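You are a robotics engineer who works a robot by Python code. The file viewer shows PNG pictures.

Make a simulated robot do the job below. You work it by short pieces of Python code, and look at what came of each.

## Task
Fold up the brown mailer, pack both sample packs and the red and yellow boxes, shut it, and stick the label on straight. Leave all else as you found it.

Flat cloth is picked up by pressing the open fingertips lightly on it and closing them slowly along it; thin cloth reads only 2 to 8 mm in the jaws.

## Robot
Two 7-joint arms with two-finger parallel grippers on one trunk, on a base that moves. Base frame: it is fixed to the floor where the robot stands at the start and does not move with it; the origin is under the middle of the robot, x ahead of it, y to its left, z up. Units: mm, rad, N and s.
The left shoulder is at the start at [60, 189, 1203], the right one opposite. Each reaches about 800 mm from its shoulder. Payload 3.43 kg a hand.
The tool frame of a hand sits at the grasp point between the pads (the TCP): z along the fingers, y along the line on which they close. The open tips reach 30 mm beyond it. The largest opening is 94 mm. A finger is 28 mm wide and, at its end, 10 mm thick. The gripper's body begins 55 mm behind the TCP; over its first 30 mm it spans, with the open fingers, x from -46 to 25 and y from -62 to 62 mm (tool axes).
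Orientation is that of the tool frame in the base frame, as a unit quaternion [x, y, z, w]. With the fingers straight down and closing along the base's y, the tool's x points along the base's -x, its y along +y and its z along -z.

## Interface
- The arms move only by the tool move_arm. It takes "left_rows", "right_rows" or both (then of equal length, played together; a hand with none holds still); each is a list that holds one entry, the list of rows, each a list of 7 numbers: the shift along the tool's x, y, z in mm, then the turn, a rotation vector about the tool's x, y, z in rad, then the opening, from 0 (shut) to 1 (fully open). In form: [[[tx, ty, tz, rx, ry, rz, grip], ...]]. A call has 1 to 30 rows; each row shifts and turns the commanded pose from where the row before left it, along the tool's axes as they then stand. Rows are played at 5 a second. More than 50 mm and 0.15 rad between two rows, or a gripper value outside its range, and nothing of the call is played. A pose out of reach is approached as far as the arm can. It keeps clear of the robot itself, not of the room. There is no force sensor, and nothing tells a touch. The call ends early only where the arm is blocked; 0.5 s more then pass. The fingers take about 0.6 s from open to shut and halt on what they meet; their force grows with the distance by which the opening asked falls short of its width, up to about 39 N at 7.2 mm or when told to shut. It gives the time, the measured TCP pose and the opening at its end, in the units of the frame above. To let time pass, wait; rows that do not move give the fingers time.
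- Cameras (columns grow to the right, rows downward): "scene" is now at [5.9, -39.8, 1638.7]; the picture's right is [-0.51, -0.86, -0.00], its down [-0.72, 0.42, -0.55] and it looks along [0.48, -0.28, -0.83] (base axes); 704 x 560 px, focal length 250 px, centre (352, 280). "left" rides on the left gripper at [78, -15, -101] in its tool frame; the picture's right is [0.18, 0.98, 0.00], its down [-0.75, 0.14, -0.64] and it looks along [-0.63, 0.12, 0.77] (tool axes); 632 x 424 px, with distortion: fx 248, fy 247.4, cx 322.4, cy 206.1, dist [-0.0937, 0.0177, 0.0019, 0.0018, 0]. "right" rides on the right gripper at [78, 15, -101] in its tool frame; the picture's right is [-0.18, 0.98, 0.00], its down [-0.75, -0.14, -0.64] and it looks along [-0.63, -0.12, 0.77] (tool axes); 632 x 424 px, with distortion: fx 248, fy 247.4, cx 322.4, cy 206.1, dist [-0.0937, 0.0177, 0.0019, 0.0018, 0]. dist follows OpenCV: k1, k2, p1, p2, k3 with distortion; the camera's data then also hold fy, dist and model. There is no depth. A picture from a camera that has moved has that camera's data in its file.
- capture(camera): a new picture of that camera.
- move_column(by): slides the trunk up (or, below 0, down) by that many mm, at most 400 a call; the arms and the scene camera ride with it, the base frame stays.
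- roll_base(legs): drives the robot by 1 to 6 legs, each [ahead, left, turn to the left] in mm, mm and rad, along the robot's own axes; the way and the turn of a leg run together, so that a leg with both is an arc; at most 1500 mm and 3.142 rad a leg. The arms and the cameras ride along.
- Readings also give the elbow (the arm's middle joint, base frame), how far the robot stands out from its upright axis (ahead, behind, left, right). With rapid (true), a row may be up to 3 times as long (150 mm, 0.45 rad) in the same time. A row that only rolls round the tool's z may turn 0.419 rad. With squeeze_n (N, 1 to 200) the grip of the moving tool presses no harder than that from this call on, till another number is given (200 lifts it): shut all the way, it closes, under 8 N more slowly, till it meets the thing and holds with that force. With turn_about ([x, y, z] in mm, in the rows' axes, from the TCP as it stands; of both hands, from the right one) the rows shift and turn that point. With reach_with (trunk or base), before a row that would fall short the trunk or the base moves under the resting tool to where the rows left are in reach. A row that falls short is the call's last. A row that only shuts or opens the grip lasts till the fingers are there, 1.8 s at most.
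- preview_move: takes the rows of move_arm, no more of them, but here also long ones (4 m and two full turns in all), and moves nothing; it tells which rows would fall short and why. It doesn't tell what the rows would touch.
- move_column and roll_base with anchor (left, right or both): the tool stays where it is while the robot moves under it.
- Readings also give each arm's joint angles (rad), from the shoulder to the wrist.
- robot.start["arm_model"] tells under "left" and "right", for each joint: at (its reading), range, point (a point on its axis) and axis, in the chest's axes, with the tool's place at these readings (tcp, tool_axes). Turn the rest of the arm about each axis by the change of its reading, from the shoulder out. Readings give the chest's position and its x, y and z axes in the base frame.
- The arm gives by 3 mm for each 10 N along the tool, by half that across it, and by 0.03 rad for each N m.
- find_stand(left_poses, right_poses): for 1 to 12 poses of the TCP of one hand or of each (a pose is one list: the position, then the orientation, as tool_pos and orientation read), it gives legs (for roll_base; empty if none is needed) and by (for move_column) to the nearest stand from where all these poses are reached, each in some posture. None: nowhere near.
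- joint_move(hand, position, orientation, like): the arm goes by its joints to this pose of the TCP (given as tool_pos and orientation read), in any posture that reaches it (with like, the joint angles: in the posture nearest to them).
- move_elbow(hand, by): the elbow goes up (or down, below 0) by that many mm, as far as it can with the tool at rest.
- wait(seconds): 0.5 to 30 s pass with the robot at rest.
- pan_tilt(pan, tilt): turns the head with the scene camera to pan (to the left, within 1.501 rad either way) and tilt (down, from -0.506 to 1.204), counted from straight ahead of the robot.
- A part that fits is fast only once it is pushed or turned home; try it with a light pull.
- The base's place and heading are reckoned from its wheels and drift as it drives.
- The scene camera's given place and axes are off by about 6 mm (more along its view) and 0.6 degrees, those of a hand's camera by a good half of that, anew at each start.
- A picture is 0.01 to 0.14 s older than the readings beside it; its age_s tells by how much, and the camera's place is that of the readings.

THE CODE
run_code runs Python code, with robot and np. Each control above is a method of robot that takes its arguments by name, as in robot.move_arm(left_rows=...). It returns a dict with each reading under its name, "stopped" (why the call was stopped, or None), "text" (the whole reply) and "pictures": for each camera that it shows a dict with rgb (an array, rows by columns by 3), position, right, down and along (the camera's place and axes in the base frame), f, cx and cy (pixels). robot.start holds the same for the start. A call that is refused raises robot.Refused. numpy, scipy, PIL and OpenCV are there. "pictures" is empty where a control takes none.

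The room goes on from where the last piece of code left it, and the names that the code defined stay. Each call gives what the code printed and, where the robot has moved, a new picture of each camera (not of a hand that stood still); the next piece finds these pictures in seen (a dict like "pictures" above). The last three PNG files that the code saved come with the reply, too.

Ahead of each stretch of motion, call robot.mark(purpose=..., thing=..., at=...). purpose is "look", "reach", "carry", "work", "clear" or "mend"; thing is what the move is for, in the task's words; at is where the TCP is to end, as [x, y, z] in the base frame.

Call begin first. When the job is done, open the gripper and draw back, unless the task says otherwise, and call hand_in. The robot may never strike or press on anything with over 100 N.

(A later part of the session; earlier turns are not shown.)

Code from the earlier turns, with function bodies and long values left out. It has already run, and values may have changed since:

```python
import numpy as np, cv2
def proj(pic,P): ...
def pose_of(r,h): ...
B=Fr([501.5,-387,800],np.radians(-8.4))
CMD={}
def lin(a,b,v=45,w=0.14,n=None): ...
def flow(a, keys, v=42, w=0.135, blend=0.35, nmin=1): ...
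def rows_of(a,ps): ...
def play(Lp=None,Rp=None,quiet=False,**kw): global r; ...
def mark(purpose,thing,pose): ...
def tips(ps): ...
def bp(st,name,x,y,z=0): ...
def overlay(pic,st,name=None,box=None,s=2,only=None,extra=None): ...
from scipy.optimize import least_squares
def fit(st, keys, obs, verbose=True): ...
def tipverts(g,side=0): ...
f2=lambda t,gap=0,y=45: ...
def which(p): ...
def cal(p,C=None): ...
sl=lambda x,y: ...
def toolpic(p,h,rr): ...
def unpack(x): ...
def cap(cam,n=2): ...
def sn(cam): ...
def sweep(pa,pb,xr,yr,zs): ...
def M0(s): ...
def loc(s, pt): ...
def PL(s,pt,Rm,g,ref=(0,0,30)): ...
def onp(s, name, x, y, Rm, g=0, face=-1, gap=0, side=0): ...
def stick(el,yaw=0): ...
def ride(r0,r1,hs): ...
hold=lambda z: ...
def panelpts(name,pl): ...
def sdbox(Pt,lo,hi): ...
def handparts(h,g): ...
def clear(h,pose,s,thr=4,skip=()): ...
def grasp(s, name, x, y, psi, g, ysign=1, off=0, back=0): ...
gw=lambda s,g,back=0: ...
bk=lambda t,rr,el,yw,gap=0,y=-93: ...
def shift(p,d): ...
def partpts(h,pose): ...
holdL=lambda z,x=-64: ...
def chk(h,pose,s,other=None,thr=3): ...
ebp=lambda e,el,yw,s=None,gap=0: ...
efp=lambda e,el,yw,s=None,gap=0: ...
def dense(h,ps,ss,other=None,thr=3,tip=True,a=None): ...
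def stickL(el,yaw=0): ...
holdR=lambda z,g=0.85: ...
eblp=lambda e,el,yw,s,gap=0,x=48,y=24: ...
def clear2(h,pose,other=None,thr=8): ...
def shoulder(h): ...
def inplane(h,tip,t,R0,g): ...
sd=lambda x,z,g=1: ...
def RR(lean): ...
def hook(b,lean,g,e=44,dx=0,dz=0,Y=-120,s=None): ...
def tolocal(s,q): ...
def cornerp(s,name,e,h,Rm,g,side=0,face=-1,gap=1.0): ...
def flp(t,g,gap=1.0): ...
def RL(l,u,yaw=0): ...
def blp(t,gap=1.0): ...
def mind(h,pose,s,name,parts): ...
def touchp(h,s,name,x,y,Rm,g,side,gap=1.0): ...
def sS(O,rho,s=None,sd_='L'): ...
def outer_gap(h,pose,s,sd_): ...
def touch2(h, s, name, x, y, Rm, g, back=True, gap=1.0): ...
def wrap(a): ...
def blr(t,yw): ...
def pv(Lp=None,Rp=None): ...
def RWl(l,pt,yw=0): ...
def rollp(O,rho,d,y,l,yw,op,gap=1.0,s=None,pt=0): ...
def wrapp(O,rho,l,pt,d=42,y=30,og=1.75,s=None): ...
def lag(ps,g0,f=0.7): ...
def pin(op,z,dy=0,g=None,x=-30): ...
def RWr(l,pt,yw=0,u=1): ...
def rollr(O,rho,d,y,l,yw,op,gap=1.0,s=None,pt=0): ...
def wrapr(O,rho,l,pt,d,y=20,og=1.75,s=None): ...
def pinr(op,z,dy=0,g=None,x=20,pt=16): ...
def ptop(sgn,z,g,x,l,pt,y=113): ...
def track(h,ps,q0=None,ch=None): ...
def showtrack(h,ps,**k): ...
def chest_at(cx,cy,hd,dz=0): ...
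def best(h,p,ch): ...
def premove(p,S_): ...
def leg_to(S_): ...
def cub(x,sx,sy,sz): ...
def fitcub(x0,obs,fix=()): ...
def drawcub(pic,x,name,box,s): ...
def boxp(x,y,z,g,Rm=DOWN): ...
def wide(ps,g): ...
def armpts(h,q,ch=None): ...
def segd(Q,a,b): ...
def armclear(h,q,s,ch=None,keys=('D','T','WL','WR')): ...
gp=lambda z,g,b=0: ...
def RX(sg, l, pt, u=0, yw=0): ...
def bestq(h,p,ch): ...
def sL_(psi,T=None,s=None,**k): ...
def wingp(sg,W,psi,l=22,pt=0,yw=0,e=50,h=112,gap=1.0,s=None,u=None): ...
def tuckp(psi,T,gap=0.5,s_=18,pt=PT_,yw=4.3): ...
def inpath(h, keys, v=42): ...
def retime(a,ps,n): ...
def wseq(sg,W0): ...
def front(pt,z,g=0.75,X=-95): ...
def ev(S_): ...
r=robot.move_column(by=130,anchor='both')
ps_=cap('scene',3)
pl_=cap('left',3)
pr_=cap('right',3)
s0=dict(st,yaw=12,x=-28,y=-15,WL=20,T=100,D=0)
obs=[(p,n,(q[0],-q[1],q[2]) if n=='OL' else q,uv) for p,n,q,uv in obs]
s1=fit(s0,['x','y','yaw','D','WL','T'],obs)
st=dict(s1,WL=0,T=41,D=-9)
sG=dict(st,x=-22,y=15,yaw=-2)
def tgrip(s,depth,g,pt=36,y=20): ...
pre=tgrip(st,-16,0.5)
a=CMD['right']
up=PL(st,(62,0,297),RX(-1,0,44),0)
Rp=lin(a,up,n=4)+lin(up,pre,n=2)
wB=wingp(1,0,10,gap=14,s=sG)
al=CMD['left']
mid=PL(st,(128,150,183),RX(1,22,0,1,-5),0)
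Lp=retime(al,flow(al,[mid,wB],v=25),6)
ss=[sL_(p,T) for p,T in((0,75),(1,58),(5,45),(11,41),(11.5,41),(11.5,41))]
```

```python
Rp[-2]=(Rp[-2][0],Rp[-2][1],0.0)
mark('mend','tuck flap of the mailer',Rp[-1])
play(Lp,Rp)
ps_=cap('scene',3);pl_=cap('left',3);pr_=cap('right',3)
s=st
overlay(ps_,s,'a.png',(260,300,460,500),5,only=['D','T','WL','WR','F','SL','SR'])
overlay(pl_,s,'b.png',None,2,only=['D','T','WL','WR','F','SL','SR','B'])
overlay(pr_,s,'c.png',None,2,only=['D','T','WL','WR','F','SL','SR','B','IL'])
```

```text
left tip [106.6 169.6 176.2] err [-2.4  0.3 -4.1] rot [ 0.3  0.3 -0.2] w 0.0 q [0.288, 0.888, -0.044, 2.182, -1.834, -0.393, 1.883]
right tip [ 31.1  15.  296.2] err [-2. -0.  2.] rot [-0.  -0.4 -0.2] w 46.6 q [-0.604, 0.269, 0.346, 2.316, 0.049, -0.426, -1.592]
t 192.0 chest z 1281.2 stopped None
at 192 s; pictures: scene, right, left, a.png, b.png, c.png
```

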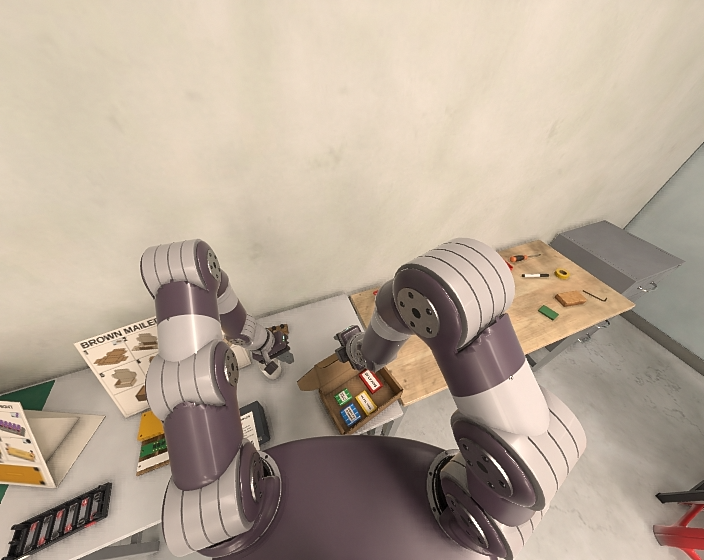

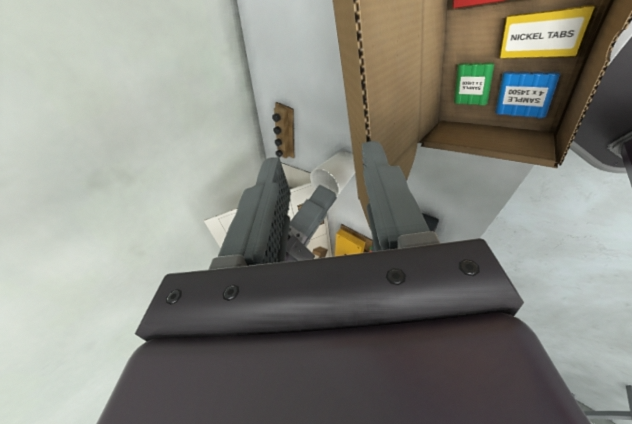

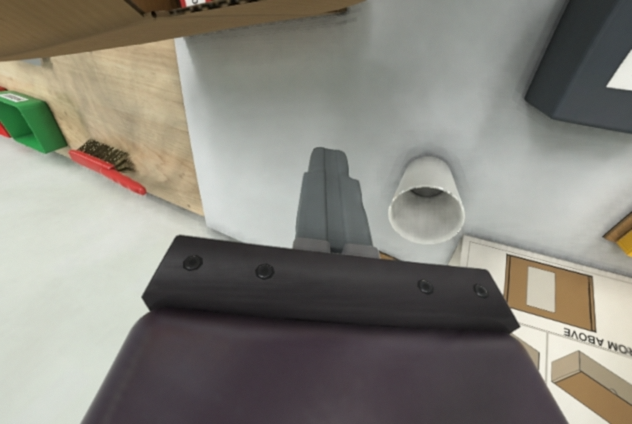

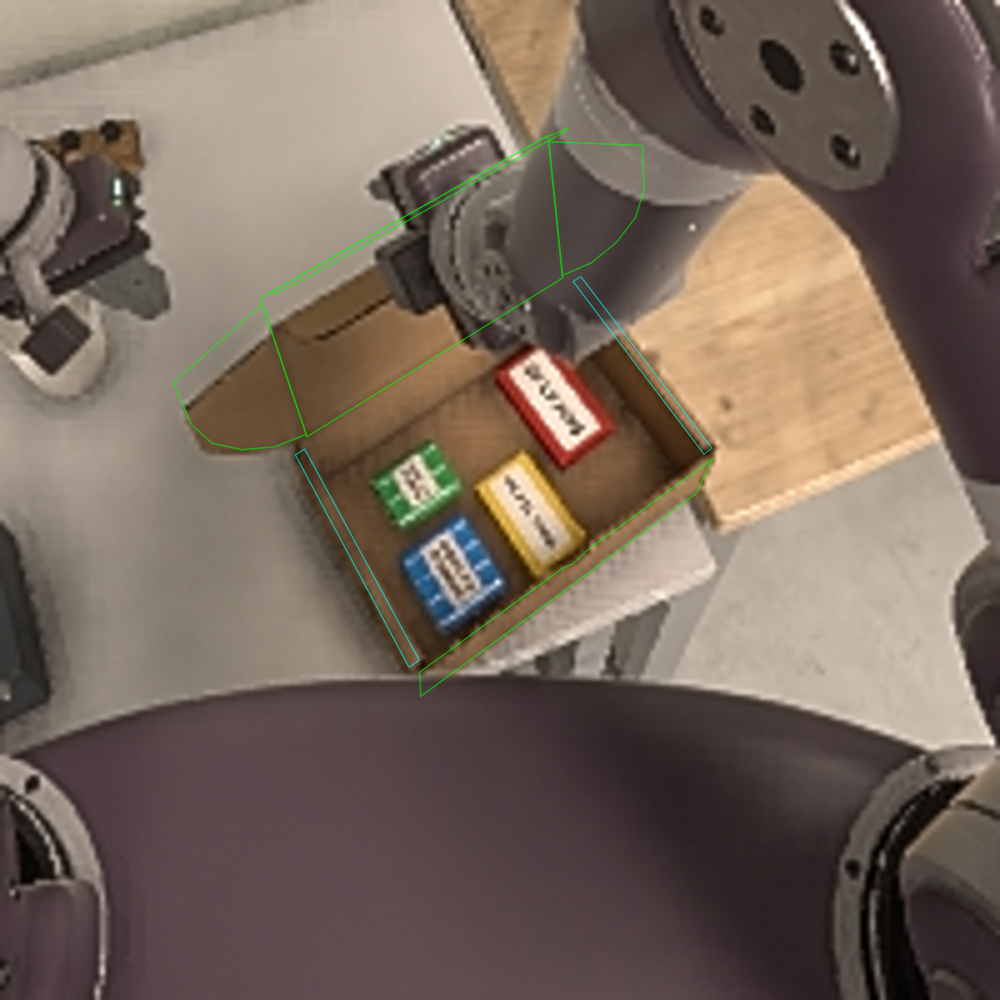

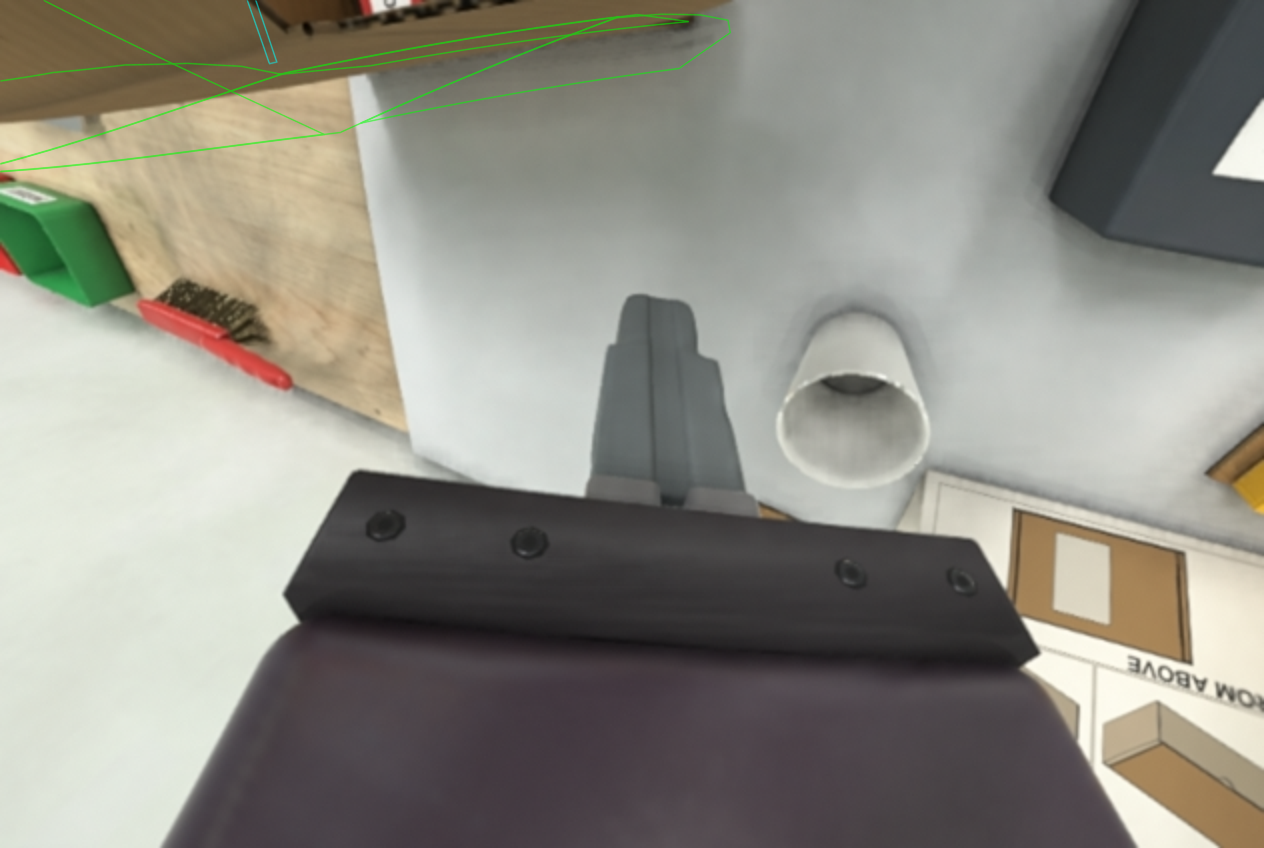

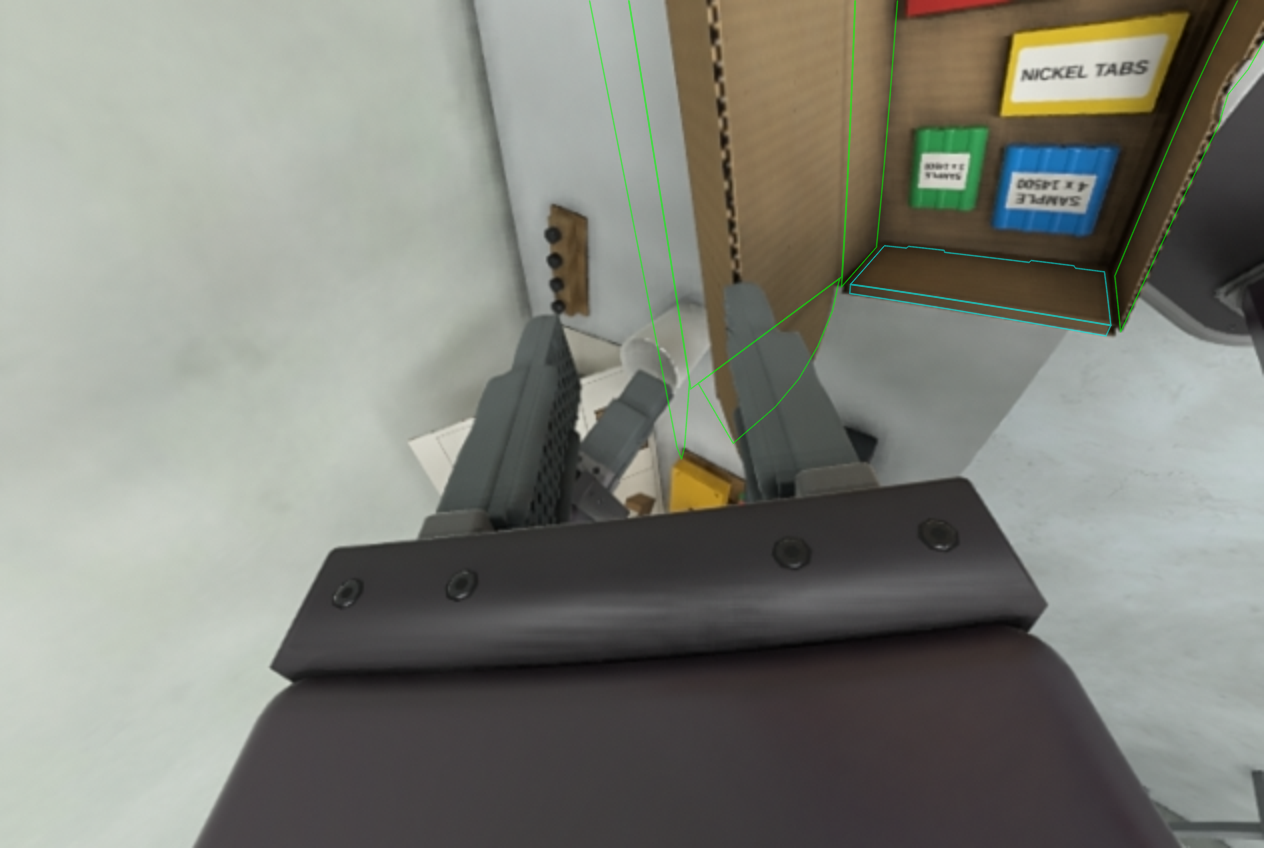

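```python
def fit2(st,keys,pts=(),lines=(),verbose=True):
    # lines: (pic,panel,p0,p1,[(u,v),...]) picture points that lie on the panel's line p0-p1
    def res(x):
        s=dict(st);s.update(zip(keys,x));o=[]
        for p,n,q,uv in pts: o+=list(proj(B.pic(p),bp(s,n,*q))[0]-uv)
        for p,n,q0,q1,uvs in lines:
            C=proj(B.pic(p),np.linspace(bp(s,n,*q0),bp(s,n,*q1),40))
            for uv in uvs:
                i=min(np.argmin(np.linalg.norm(C-uv,axis=1)),38);t=C[i+1]-C[i];t/=np.linalg.norm(t);d=np.array(uv)-C[i]
                o.append(t[0]*d[1]-t[1]*d[0])
        return np.array(o)
    o=least_squares(res,[st.get(k,0.) for k in keys],x_scale=1.0)
    s=dict(st);s.update({k:round(float(v),1) for k,v in zip(keys,o.x)})
    if verbose: print({k:s[k] for k in keys},'res',o.fun)
    return s
s1=fit2(dict(st,D=0,T=50),['D','T'],[],[(pr_,'T',(67,-60,0),(67,84,0),[(357.5,0),(368.5,137.5)]),(pr_,'T',(0,-60,-1.5),(0,101,-1.5),[(333,0),(359,197.5)])])
overlay(ps_,s1,'a.png',(260,300,460,500),5,only=['D','T','WL','WR','F','SL','SR'])
overlay(pl_,s1,'b.png',(0,0,400,120),3,only=['D','T','WL','WR','F','SL','SR','B'])
overlay(pr_,s1,'c.png',(260,0,500,260),4,only=['D','T','WL','WR','F','SL','SR','B','IL'])
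p,Rm=pose_of(r,'right');print(Rm.T@(B.w(bp(s1,'T',67,20,0))-p),clear('right',(p,Rm,0.5),s1,30))
```

```text
{'D': -1.5, 'T': 45.1} res [-0.1  0.1  0.7 -1.2]
[ 0.4 27.7 34.7] ['T/tip+ 3']
at 192 s; pictures: a.png, b.png, c.png
```

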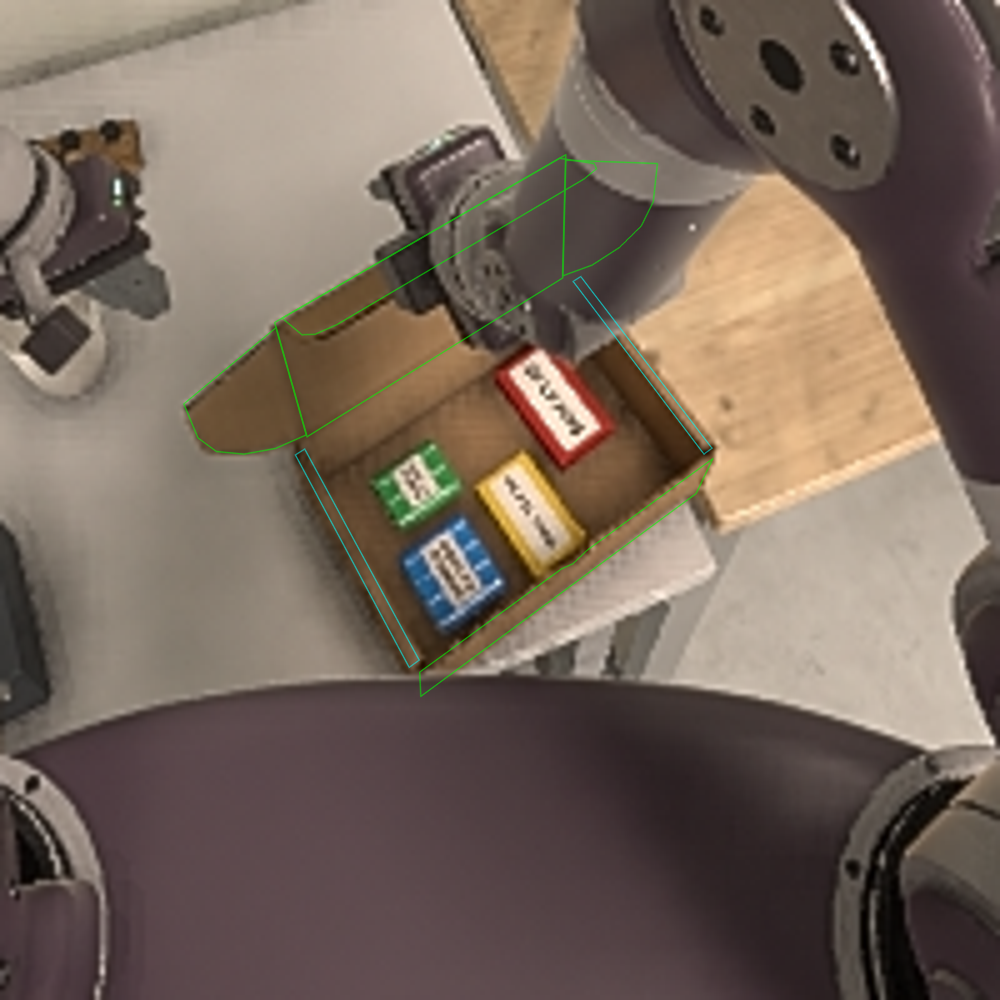

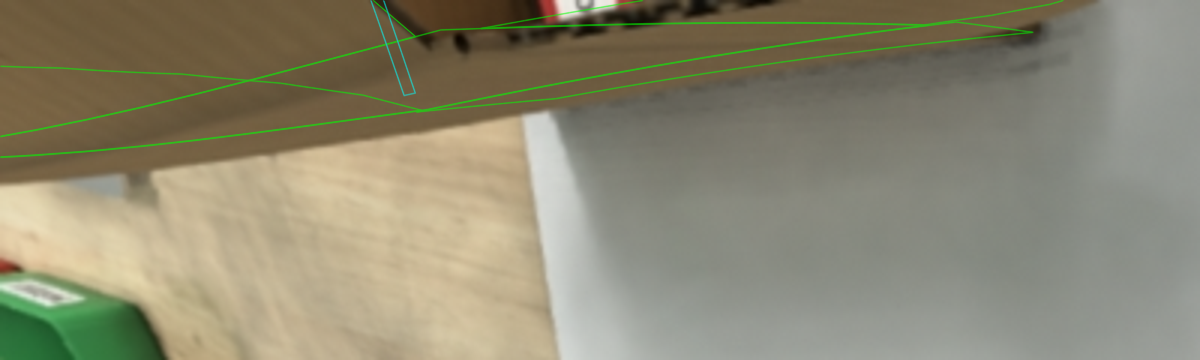

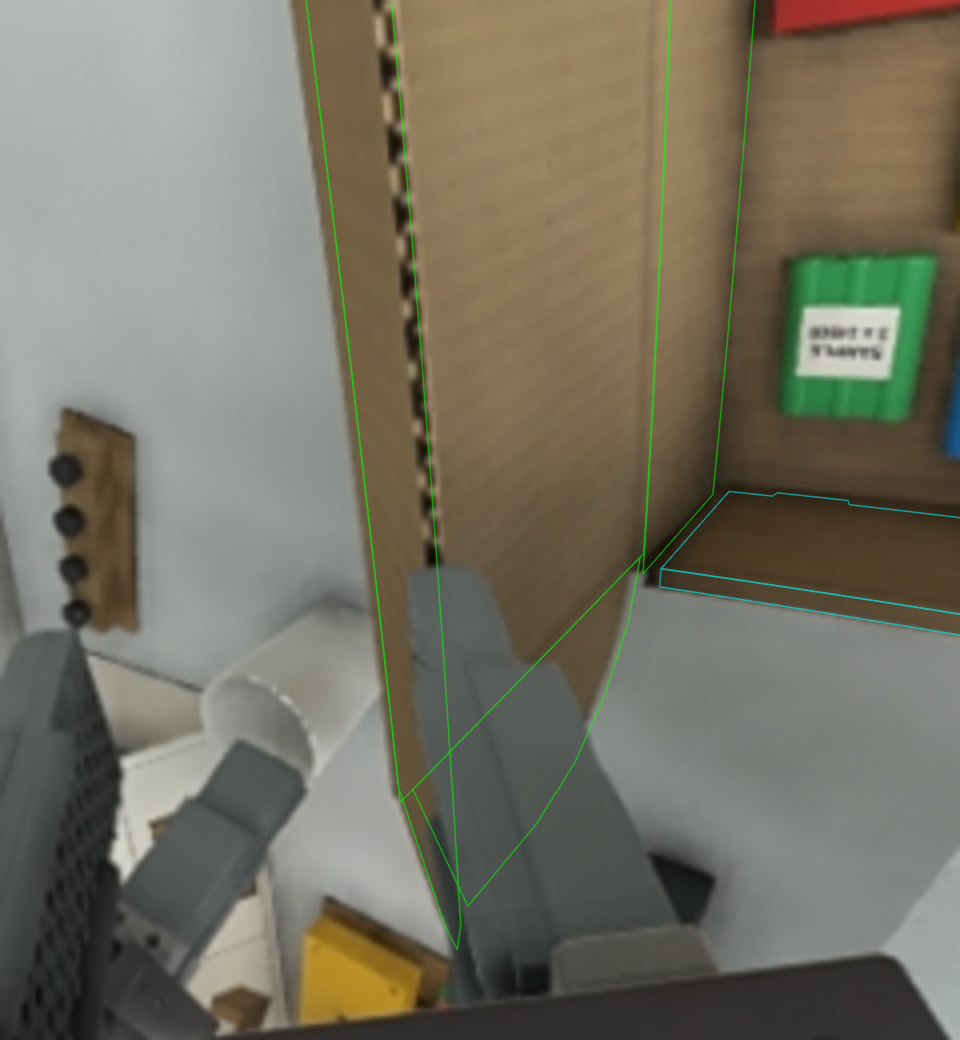

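```python
st=dict(s1)
sg_=sL_(7,43)
g1=tgrip(sg_,28,0.62);a=CMD['right']
print(a[1].T@(g1[0]-a[0]))
T_=lambda p,v,g:(p[0]+p[1]@np.array(v,float),p[1],g)
Rp=[T_(a,(0,7,-6),0.62),T_(g1,(0,2,-34),0.62),T_(g1,(0,1,-14),0.62),g1,(g1[0],g1[1],0.0)]
print(np.round(rows_of(a,Rp),2));print(pv(None,Rp))
dense('right',Rp[:4],st,None,thr=5)
mark('mend','tuck flap of the mailer',Rp[-1])
play(None,Rp)
ps_=cap('scene',3);pr_=cap('right',3)
overlay(ps_,sg_,'a.png',(260,300,460,500),5,only=['D','T','WL','WR','F','SL','SR'])
overlay(pr_,sg_,'c.png',None,2,only=['D','T','WL','WR','F','SL','SR','B','IL'])
```

```text
[ 0.  16.  35.1]
[[-0.   7.  -6.   0.   0.   0.   0.6]
 [ 0.  11.   7.1 -0.  -0.  -0.   0.6]
 [-0.  -1.  20.   0.   0.   0.   0.6]
 [-0.  -1.  14.   0.   0.   0.   0.6]
 [ 0.   0.   0.   0.   0.   0.   0. ]]
every row is in reach
 row 0 {'T/tip+': 2.0}
left tip [106.6 169.7 176.2] err [-2.5  0.4 -4.1] rot [ 0.3  0.3 -0.2] w 0.0 q [0.288, 0.888, -0.044, 2.183, -1.834, -0.393, 1.883]
right tip [ 38.4  16.4 257.5] err [-2.1 -0.1  1.1] rot [-0.3 -0.2 -0.2] w 2.0 q [-0.6, 0.391, 0.41, 2.238, 0.038, -0.529, -1.585]
t 194.1 chest z 1281.2 stopped None
at 194 s; pictures: scene, right, a.png, c.png
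```

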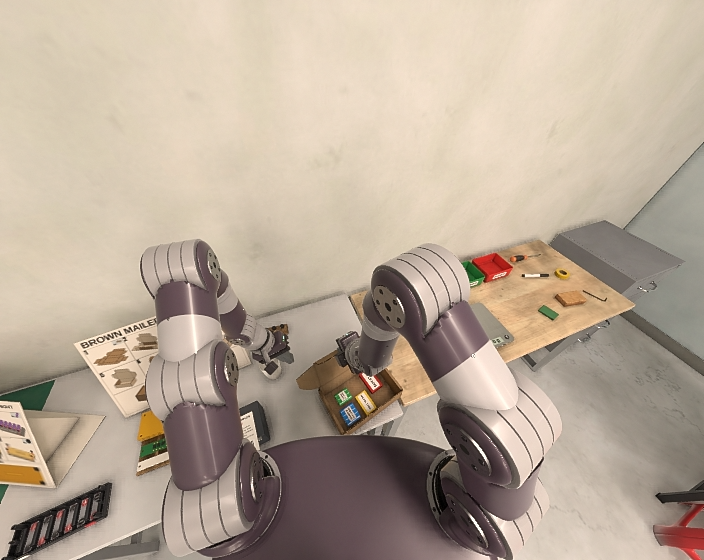

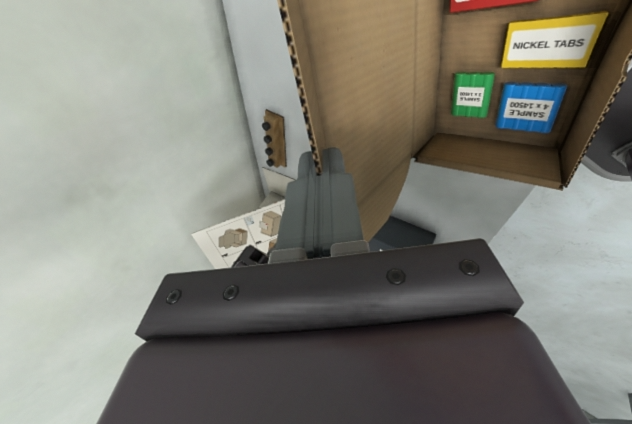

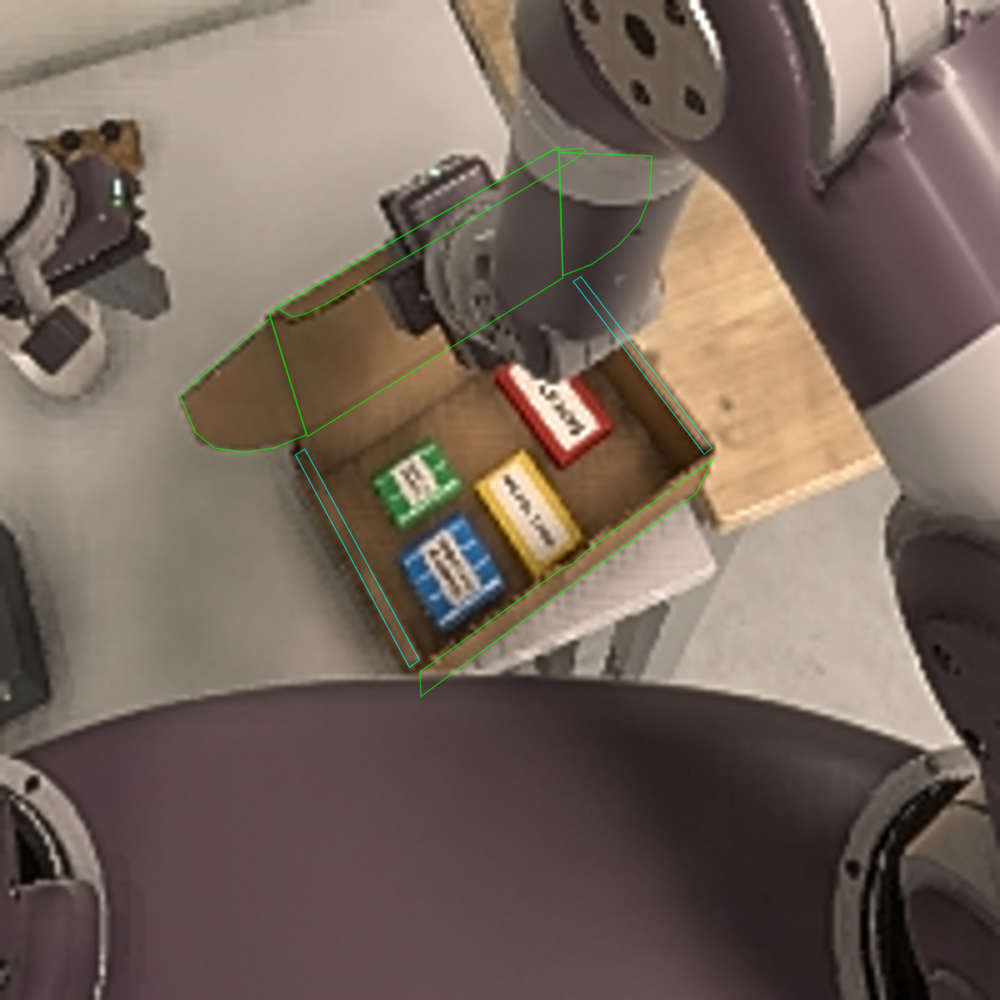

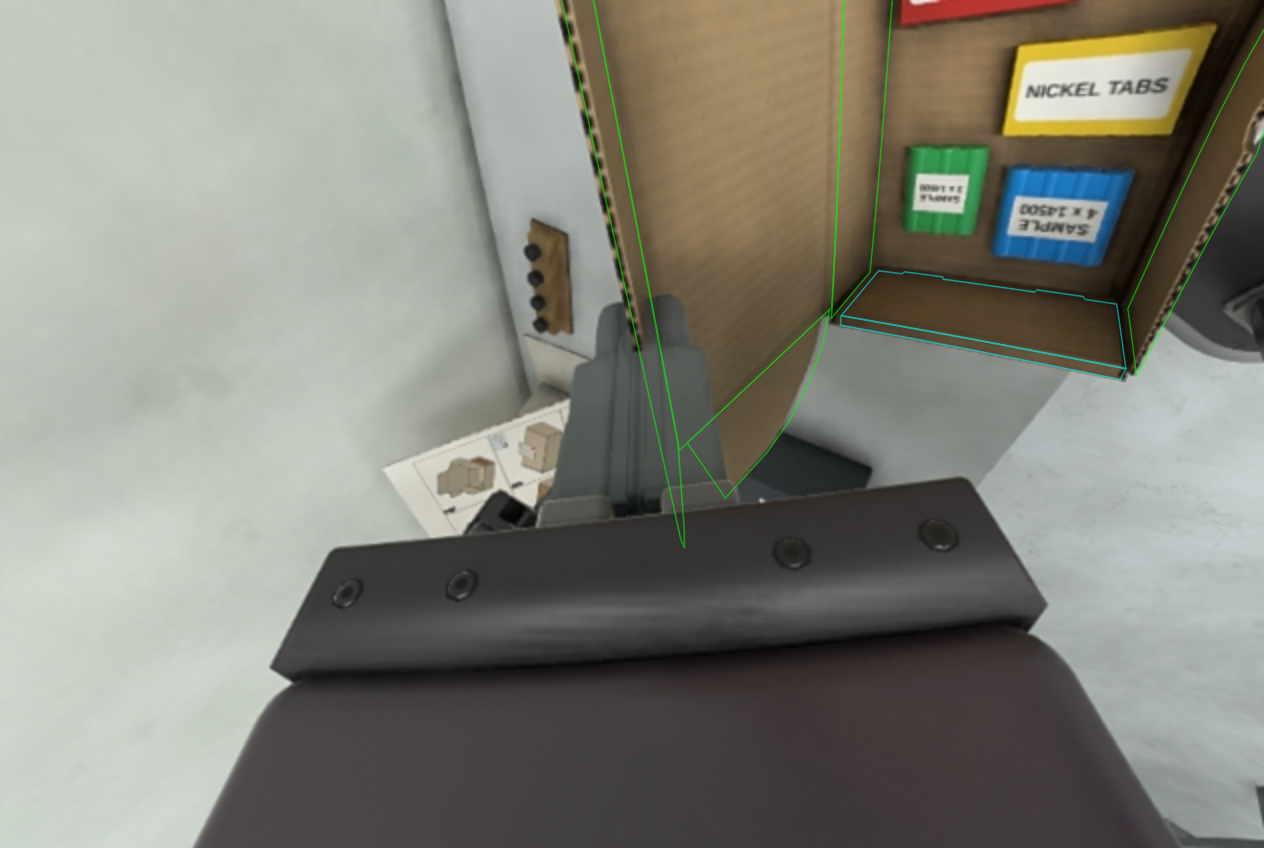

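```python
sG=dict(sg_,x=-20,y=16,yaw=-2)
def sint(a,b,t): return {k:a.get(k,0)*(1-t)+b.get(k,0)*t for k in set(a)|set(b)}
ss=[sint(sg_,sG,t) for t in (0.12,0.35,0.6,0.83,1.0)]
Rp=[tgrip(s,28,0) for s in ss]
print(np.round(rows_of(CMD['right'],Rp),2));print(pv(None,Rp));showtrack('right',Rp)
dense('left',[CMD['left']]*5,ss,Rp,thr=12)
```

```text
[[-2.1 -2.   1.5 -0.   0.   0.   0. ]
 [-4.2 -3.7  2.7  0.   0.   0.1  0. ]
 [-4.7 -3.6  2.6 -0.   0.   0.1  0. ]
 [-4.5 -2.9  2.1  0.   0.   0.1  0. ]
 [-3.5 -1.9  1.4 -0.   0.   0.   0. ]]
every row is in reach
[ 43.  19. 256.] 0.00 [-0.61  0.36  0.48  2.18  0.08 -0.51 -1.59]
[ 46.  23. 256.] 0.00 [-0.65  0.36  0.49  2.15  0.21 -0.49 -1.62]
[ 50.  27. 256.] 0.00 [-0.69  0.37  0.49  2.12  0.35 -0.48 -1.67]
[ 54.  31. 256.] 0.00 [-0.73  0.37  0.49  2.1   0.49 -0.46 -1.72]
[ 56.  33. 256.] 0.00 [-0.76  0.37  0.51  2.06  0.61 -0.45 -1.76]
at 194 s; pictures: scene
```

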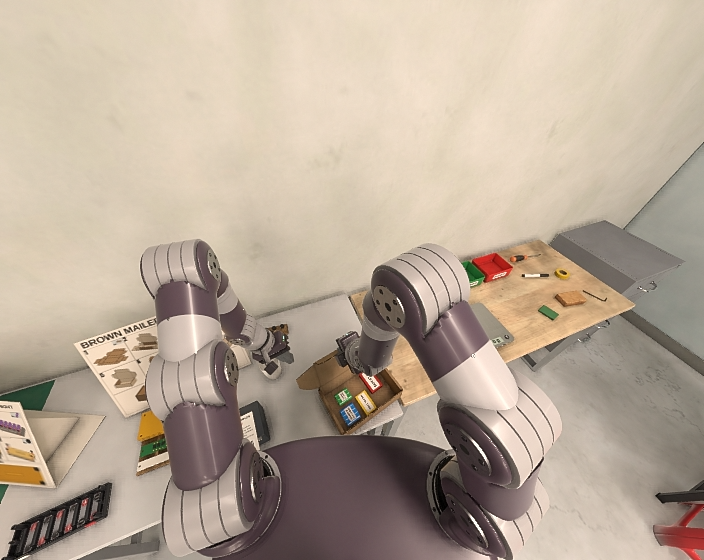

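```python
mark('mend','the mailer, back square onto the table',Rp[-1])
play(None,Rp)
ps_=cap('scene',3);pl_=cap('left',3);pr_=cap('right',3)
s=sG
overlay(ps_,s,'a.png',(260,300,460,500),5,only=['D','T','WL','WR','F','SL','SR'])
overlay(pl_,s,'b.png',None,2,only=['D','T','WL','WR','F','SL','SR','B'])
overlay(pr_,s,'c.png',None,2,only=['D','T','WL','WR','F','SL','SR','B','IL'])
```

```text
left tip [106.7 169.9 176.1] err [-2.3  0.6 -4.2] rot [ 0.3  0.3 -0.2] w 0.0 q [0.288, 0.888, -0.044, 2.183, -1.834, -0.393, 1.883]
right tip [ 55.7  33.6 257.7] err [-0.3  0.3  1.3] rot [-0.4 -0.2  0.3] w 2.0 q [-0.761, 0.464, 0.335, 2.173, 0.578, -0.483, -1.731]
t 195.6 chest z 1281.2 stopped None
at 196 s; pictures: scene, right, a.png, b.png, c.png
```

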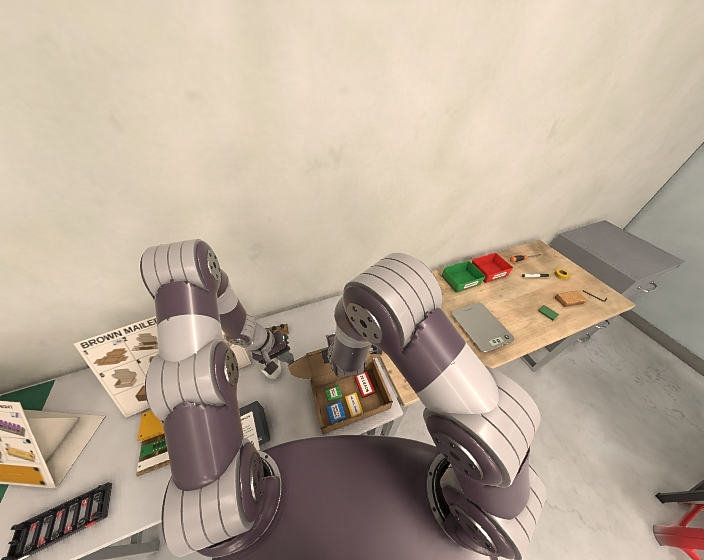

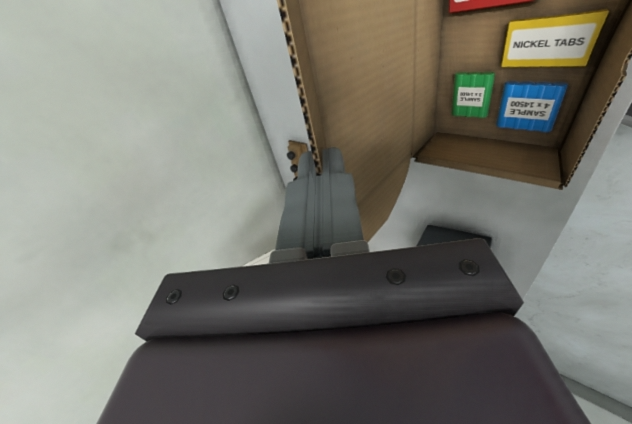

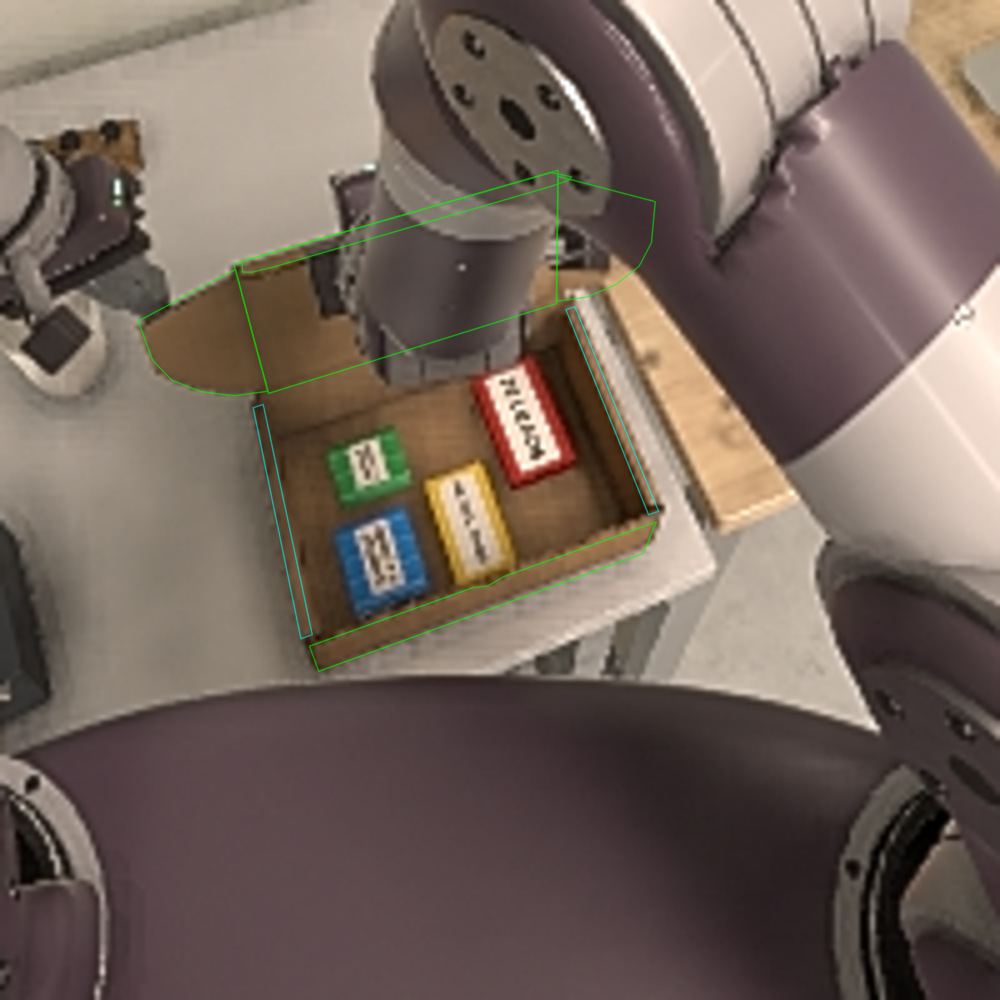

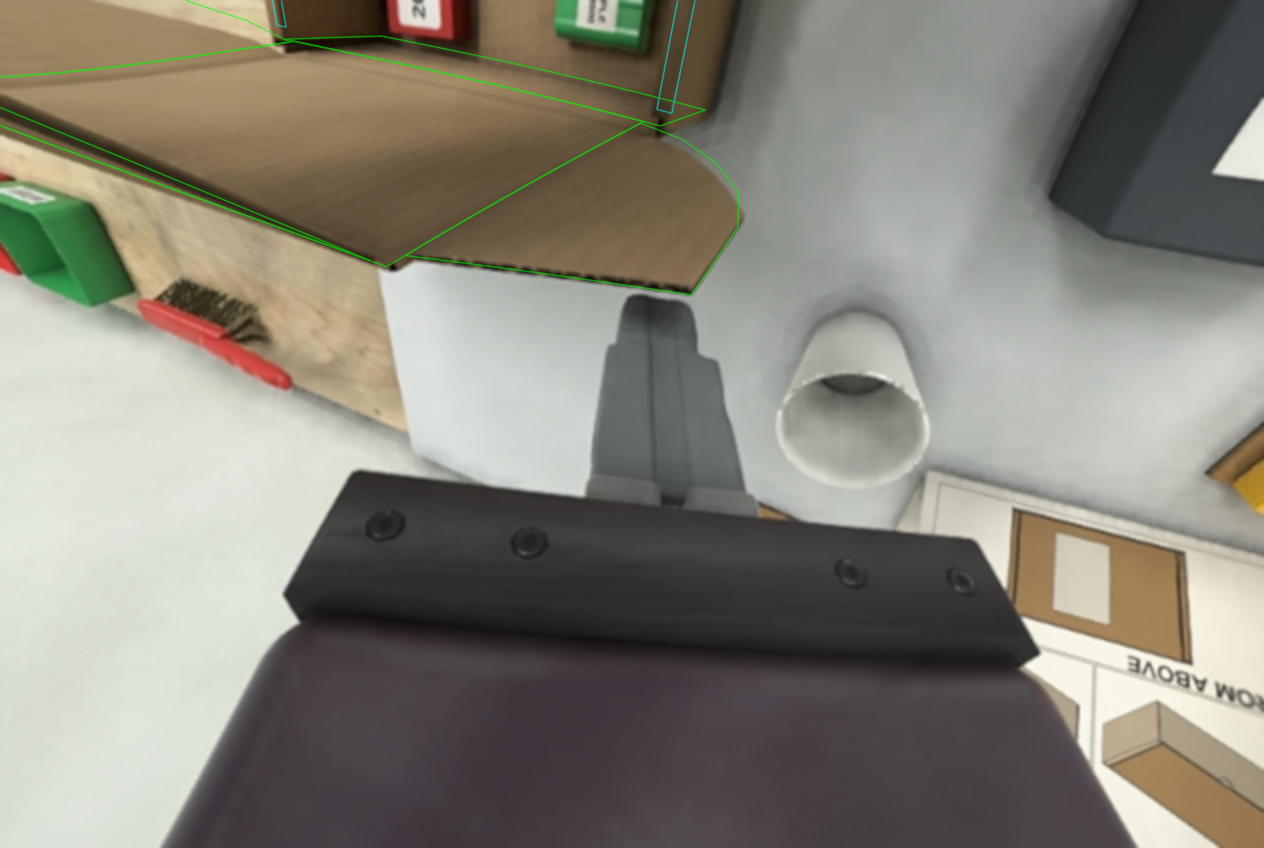

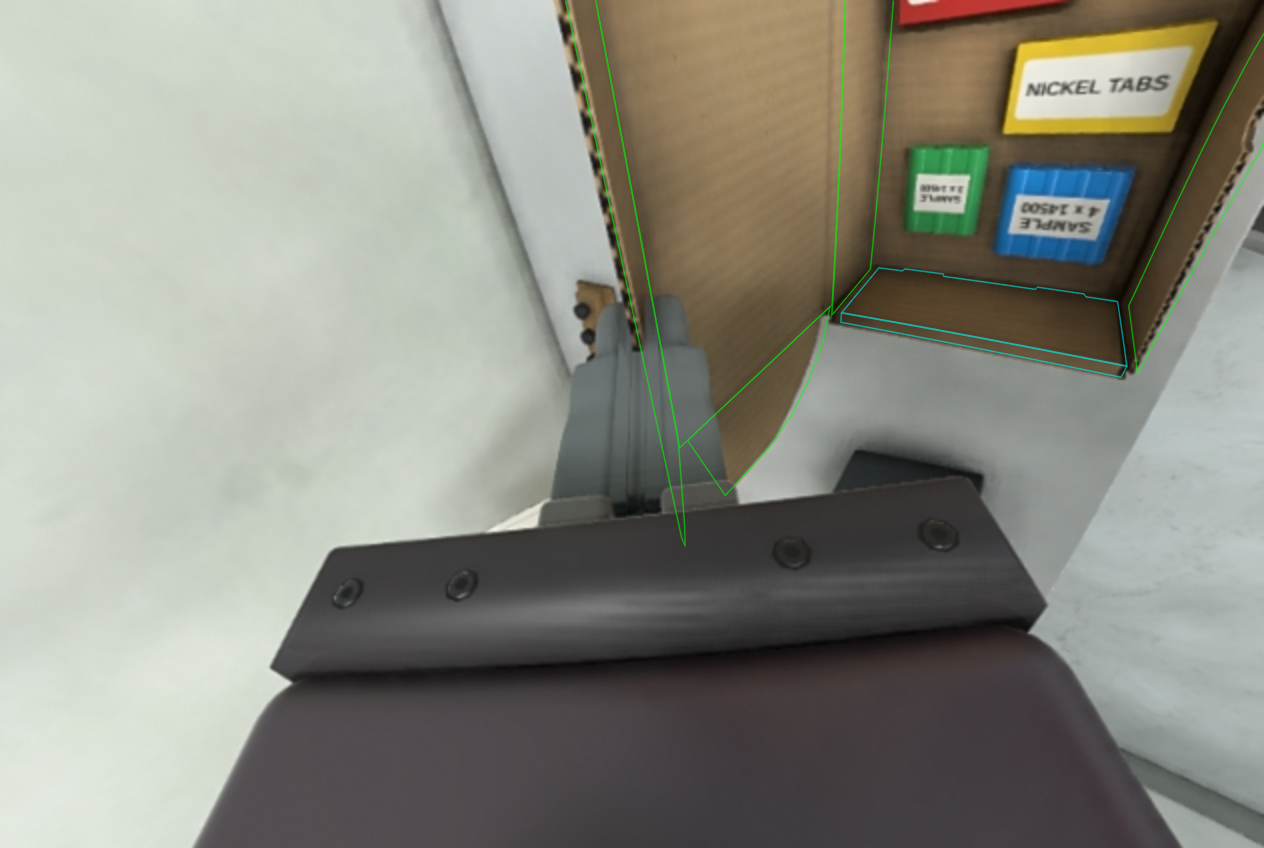

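```python
st=dict(sG,x=-19.3)
CMD['left']=(CMD['left'][0]+B.R@np.array([-2,0,-3.5]),CMD['left'][1],0)
Ws=[0,10,25,41,57,73,87,90,72,52,38];gs=[3,1,1,1,1,1,1,1,1,1,3]
Lp=[wingp(1,W,7,yw=14*min(1,W/45),gap=g) for W,g in zip(Ws,gs)]
ss=[sL_(7,43,WL=W) for W in Ws]
dense('left',Lp,ss,CMD['right'],thr=5,tip=False)
print(tips(Lp));print(pv(Lp,None));showtrack('left',Lp)
print(np.round([np.linalg.norm(x[:3]) for x in rows_of(CMD['left'],Lp)],1),np.round([np.linalg.norm(x[3:6]) for x in rows_of(CMD['left'],Lp)],2))
```

```text
[[ 95.2 170.  183.8]
 [ 84.5 174.2 183.6]
 [ 70.9 174.2 184.4]
 [ 57.8 168.8 185.7]
 [ 47.6 159.4 186.9]
 [ 40.7 147.3 187.7]
 [ 37.5 135.5 188. ]
 [ 37.2 132.9 188. ]
 [ 41.  148.1 187.6]
 [ 50.4 162.7 186.5]
 [ 61.7 171.3 185.3]]
every row is in reach
[ 95. 170. 184.] 0.00 [ 0.29  0.76  0.14  2.14 -1.78 -0.39  1.83]
[ 85. 174. 184.] 0.00 [ 0.3   0.7   0.23  2.15 -1.64 -0.38  1.73]
[ 71. 174. 184.] 0.00 [ 0.29  0.6   0.38  2.14 -1.46 -0.38  1.62]
[ 58. 169. 186.] 0.00 [ 0.26  0.47  0.57  2.11 -1.29 -0.38  1.57]
[ 48. 159. 187.] 0.00 [ 0.22  0.38  0.68  2.08 -1.23 -0.38  1.57]
[ 41. 147. 188.] 0.00 [ 0.16  0.35  0.72  2.07 -1.17 -0.38  1.57]
[ 38. 136. 188.] 0.00 [ 0.12  0.3   0.79  2.03 -1.17 -0.37  1.62]
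[ 37. 133. 188.] 0.00 [ 0.1   0.3   0.78  2.03 -1.16 -0.37  1.62]
[ 41. 148. 188.] 0.00 [ 0.17  0.31  0.78  2.03 -1.22 -0.38  1.62]
[ 50. 163. 187.] 0.00 [ 0.23  0.31  0.78  2.   -1.34 -0.37  1.67]
[ 62. 171. 185.] 0.00 [ 0.27  0.37  0.72  1.99 -1.47 -0.37  1.73]
[13.8 12.1 14.5 15.2 14.2 13.9 12.2  2.6 15.7 17.4 14.6] [0.  0.1 0.1 0.1 0.  0.  0.  0.  0.  0.  0. ]
at 196 s; pictures: scene
```

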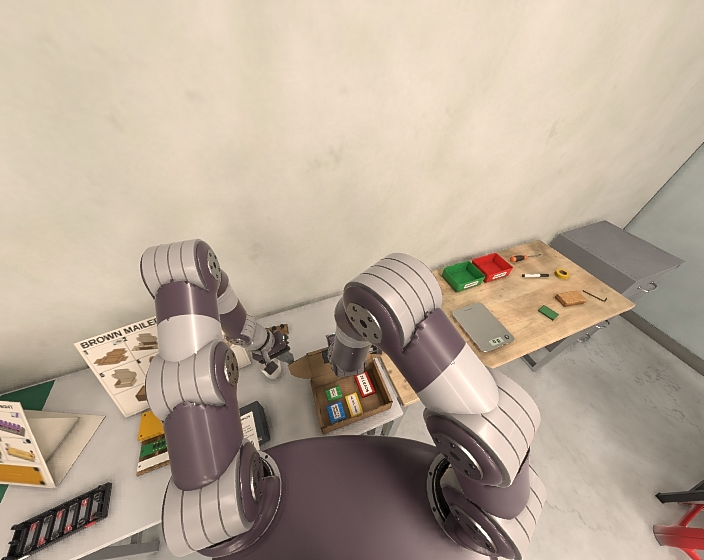

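```python
mark('work','left wing of the lid',Lp[7])
play(Lp[:8],None)
ps_=cap('scene',3);pl_=cap('left',3);pr_=cap('right',3)
s=sL_(7,43,WL=90)
overlay(ps_,s,'a.png',(260,300,460,500),5,only=['D','T','WL','WR','F','SL','SR'])
overlay(pl_,s,'b.png',None,2,only=['D','T','WL','WR','F','SL','SR','B'])
overlay(pr_,s,'c.png',None,2,only=['D','T','WL','WR','F','SL','SR','B','IL'])
```

```text
left tip [ 36.3 133.1 187.9] err [-0.8  0.1 -0. ] rot [ 0.2  0.2 -0.1] w 0.0 q [0.108, 0.634, 0.271, 2.346, -0.906, -0.436, 1.339]
right tip [ 53.9  32.1 258.3] err [-2.  -1.3  2. ] rot [-0.1  0.   0.5] w 2.0 q [-0.757, 0.463, 0.339, 2.173, 0.564, -0.482, -1.726]
t 197.7 chest z 1281.2 stopped None
at 198 s; pictures: scene, left, a.png, b.png, c.png
```

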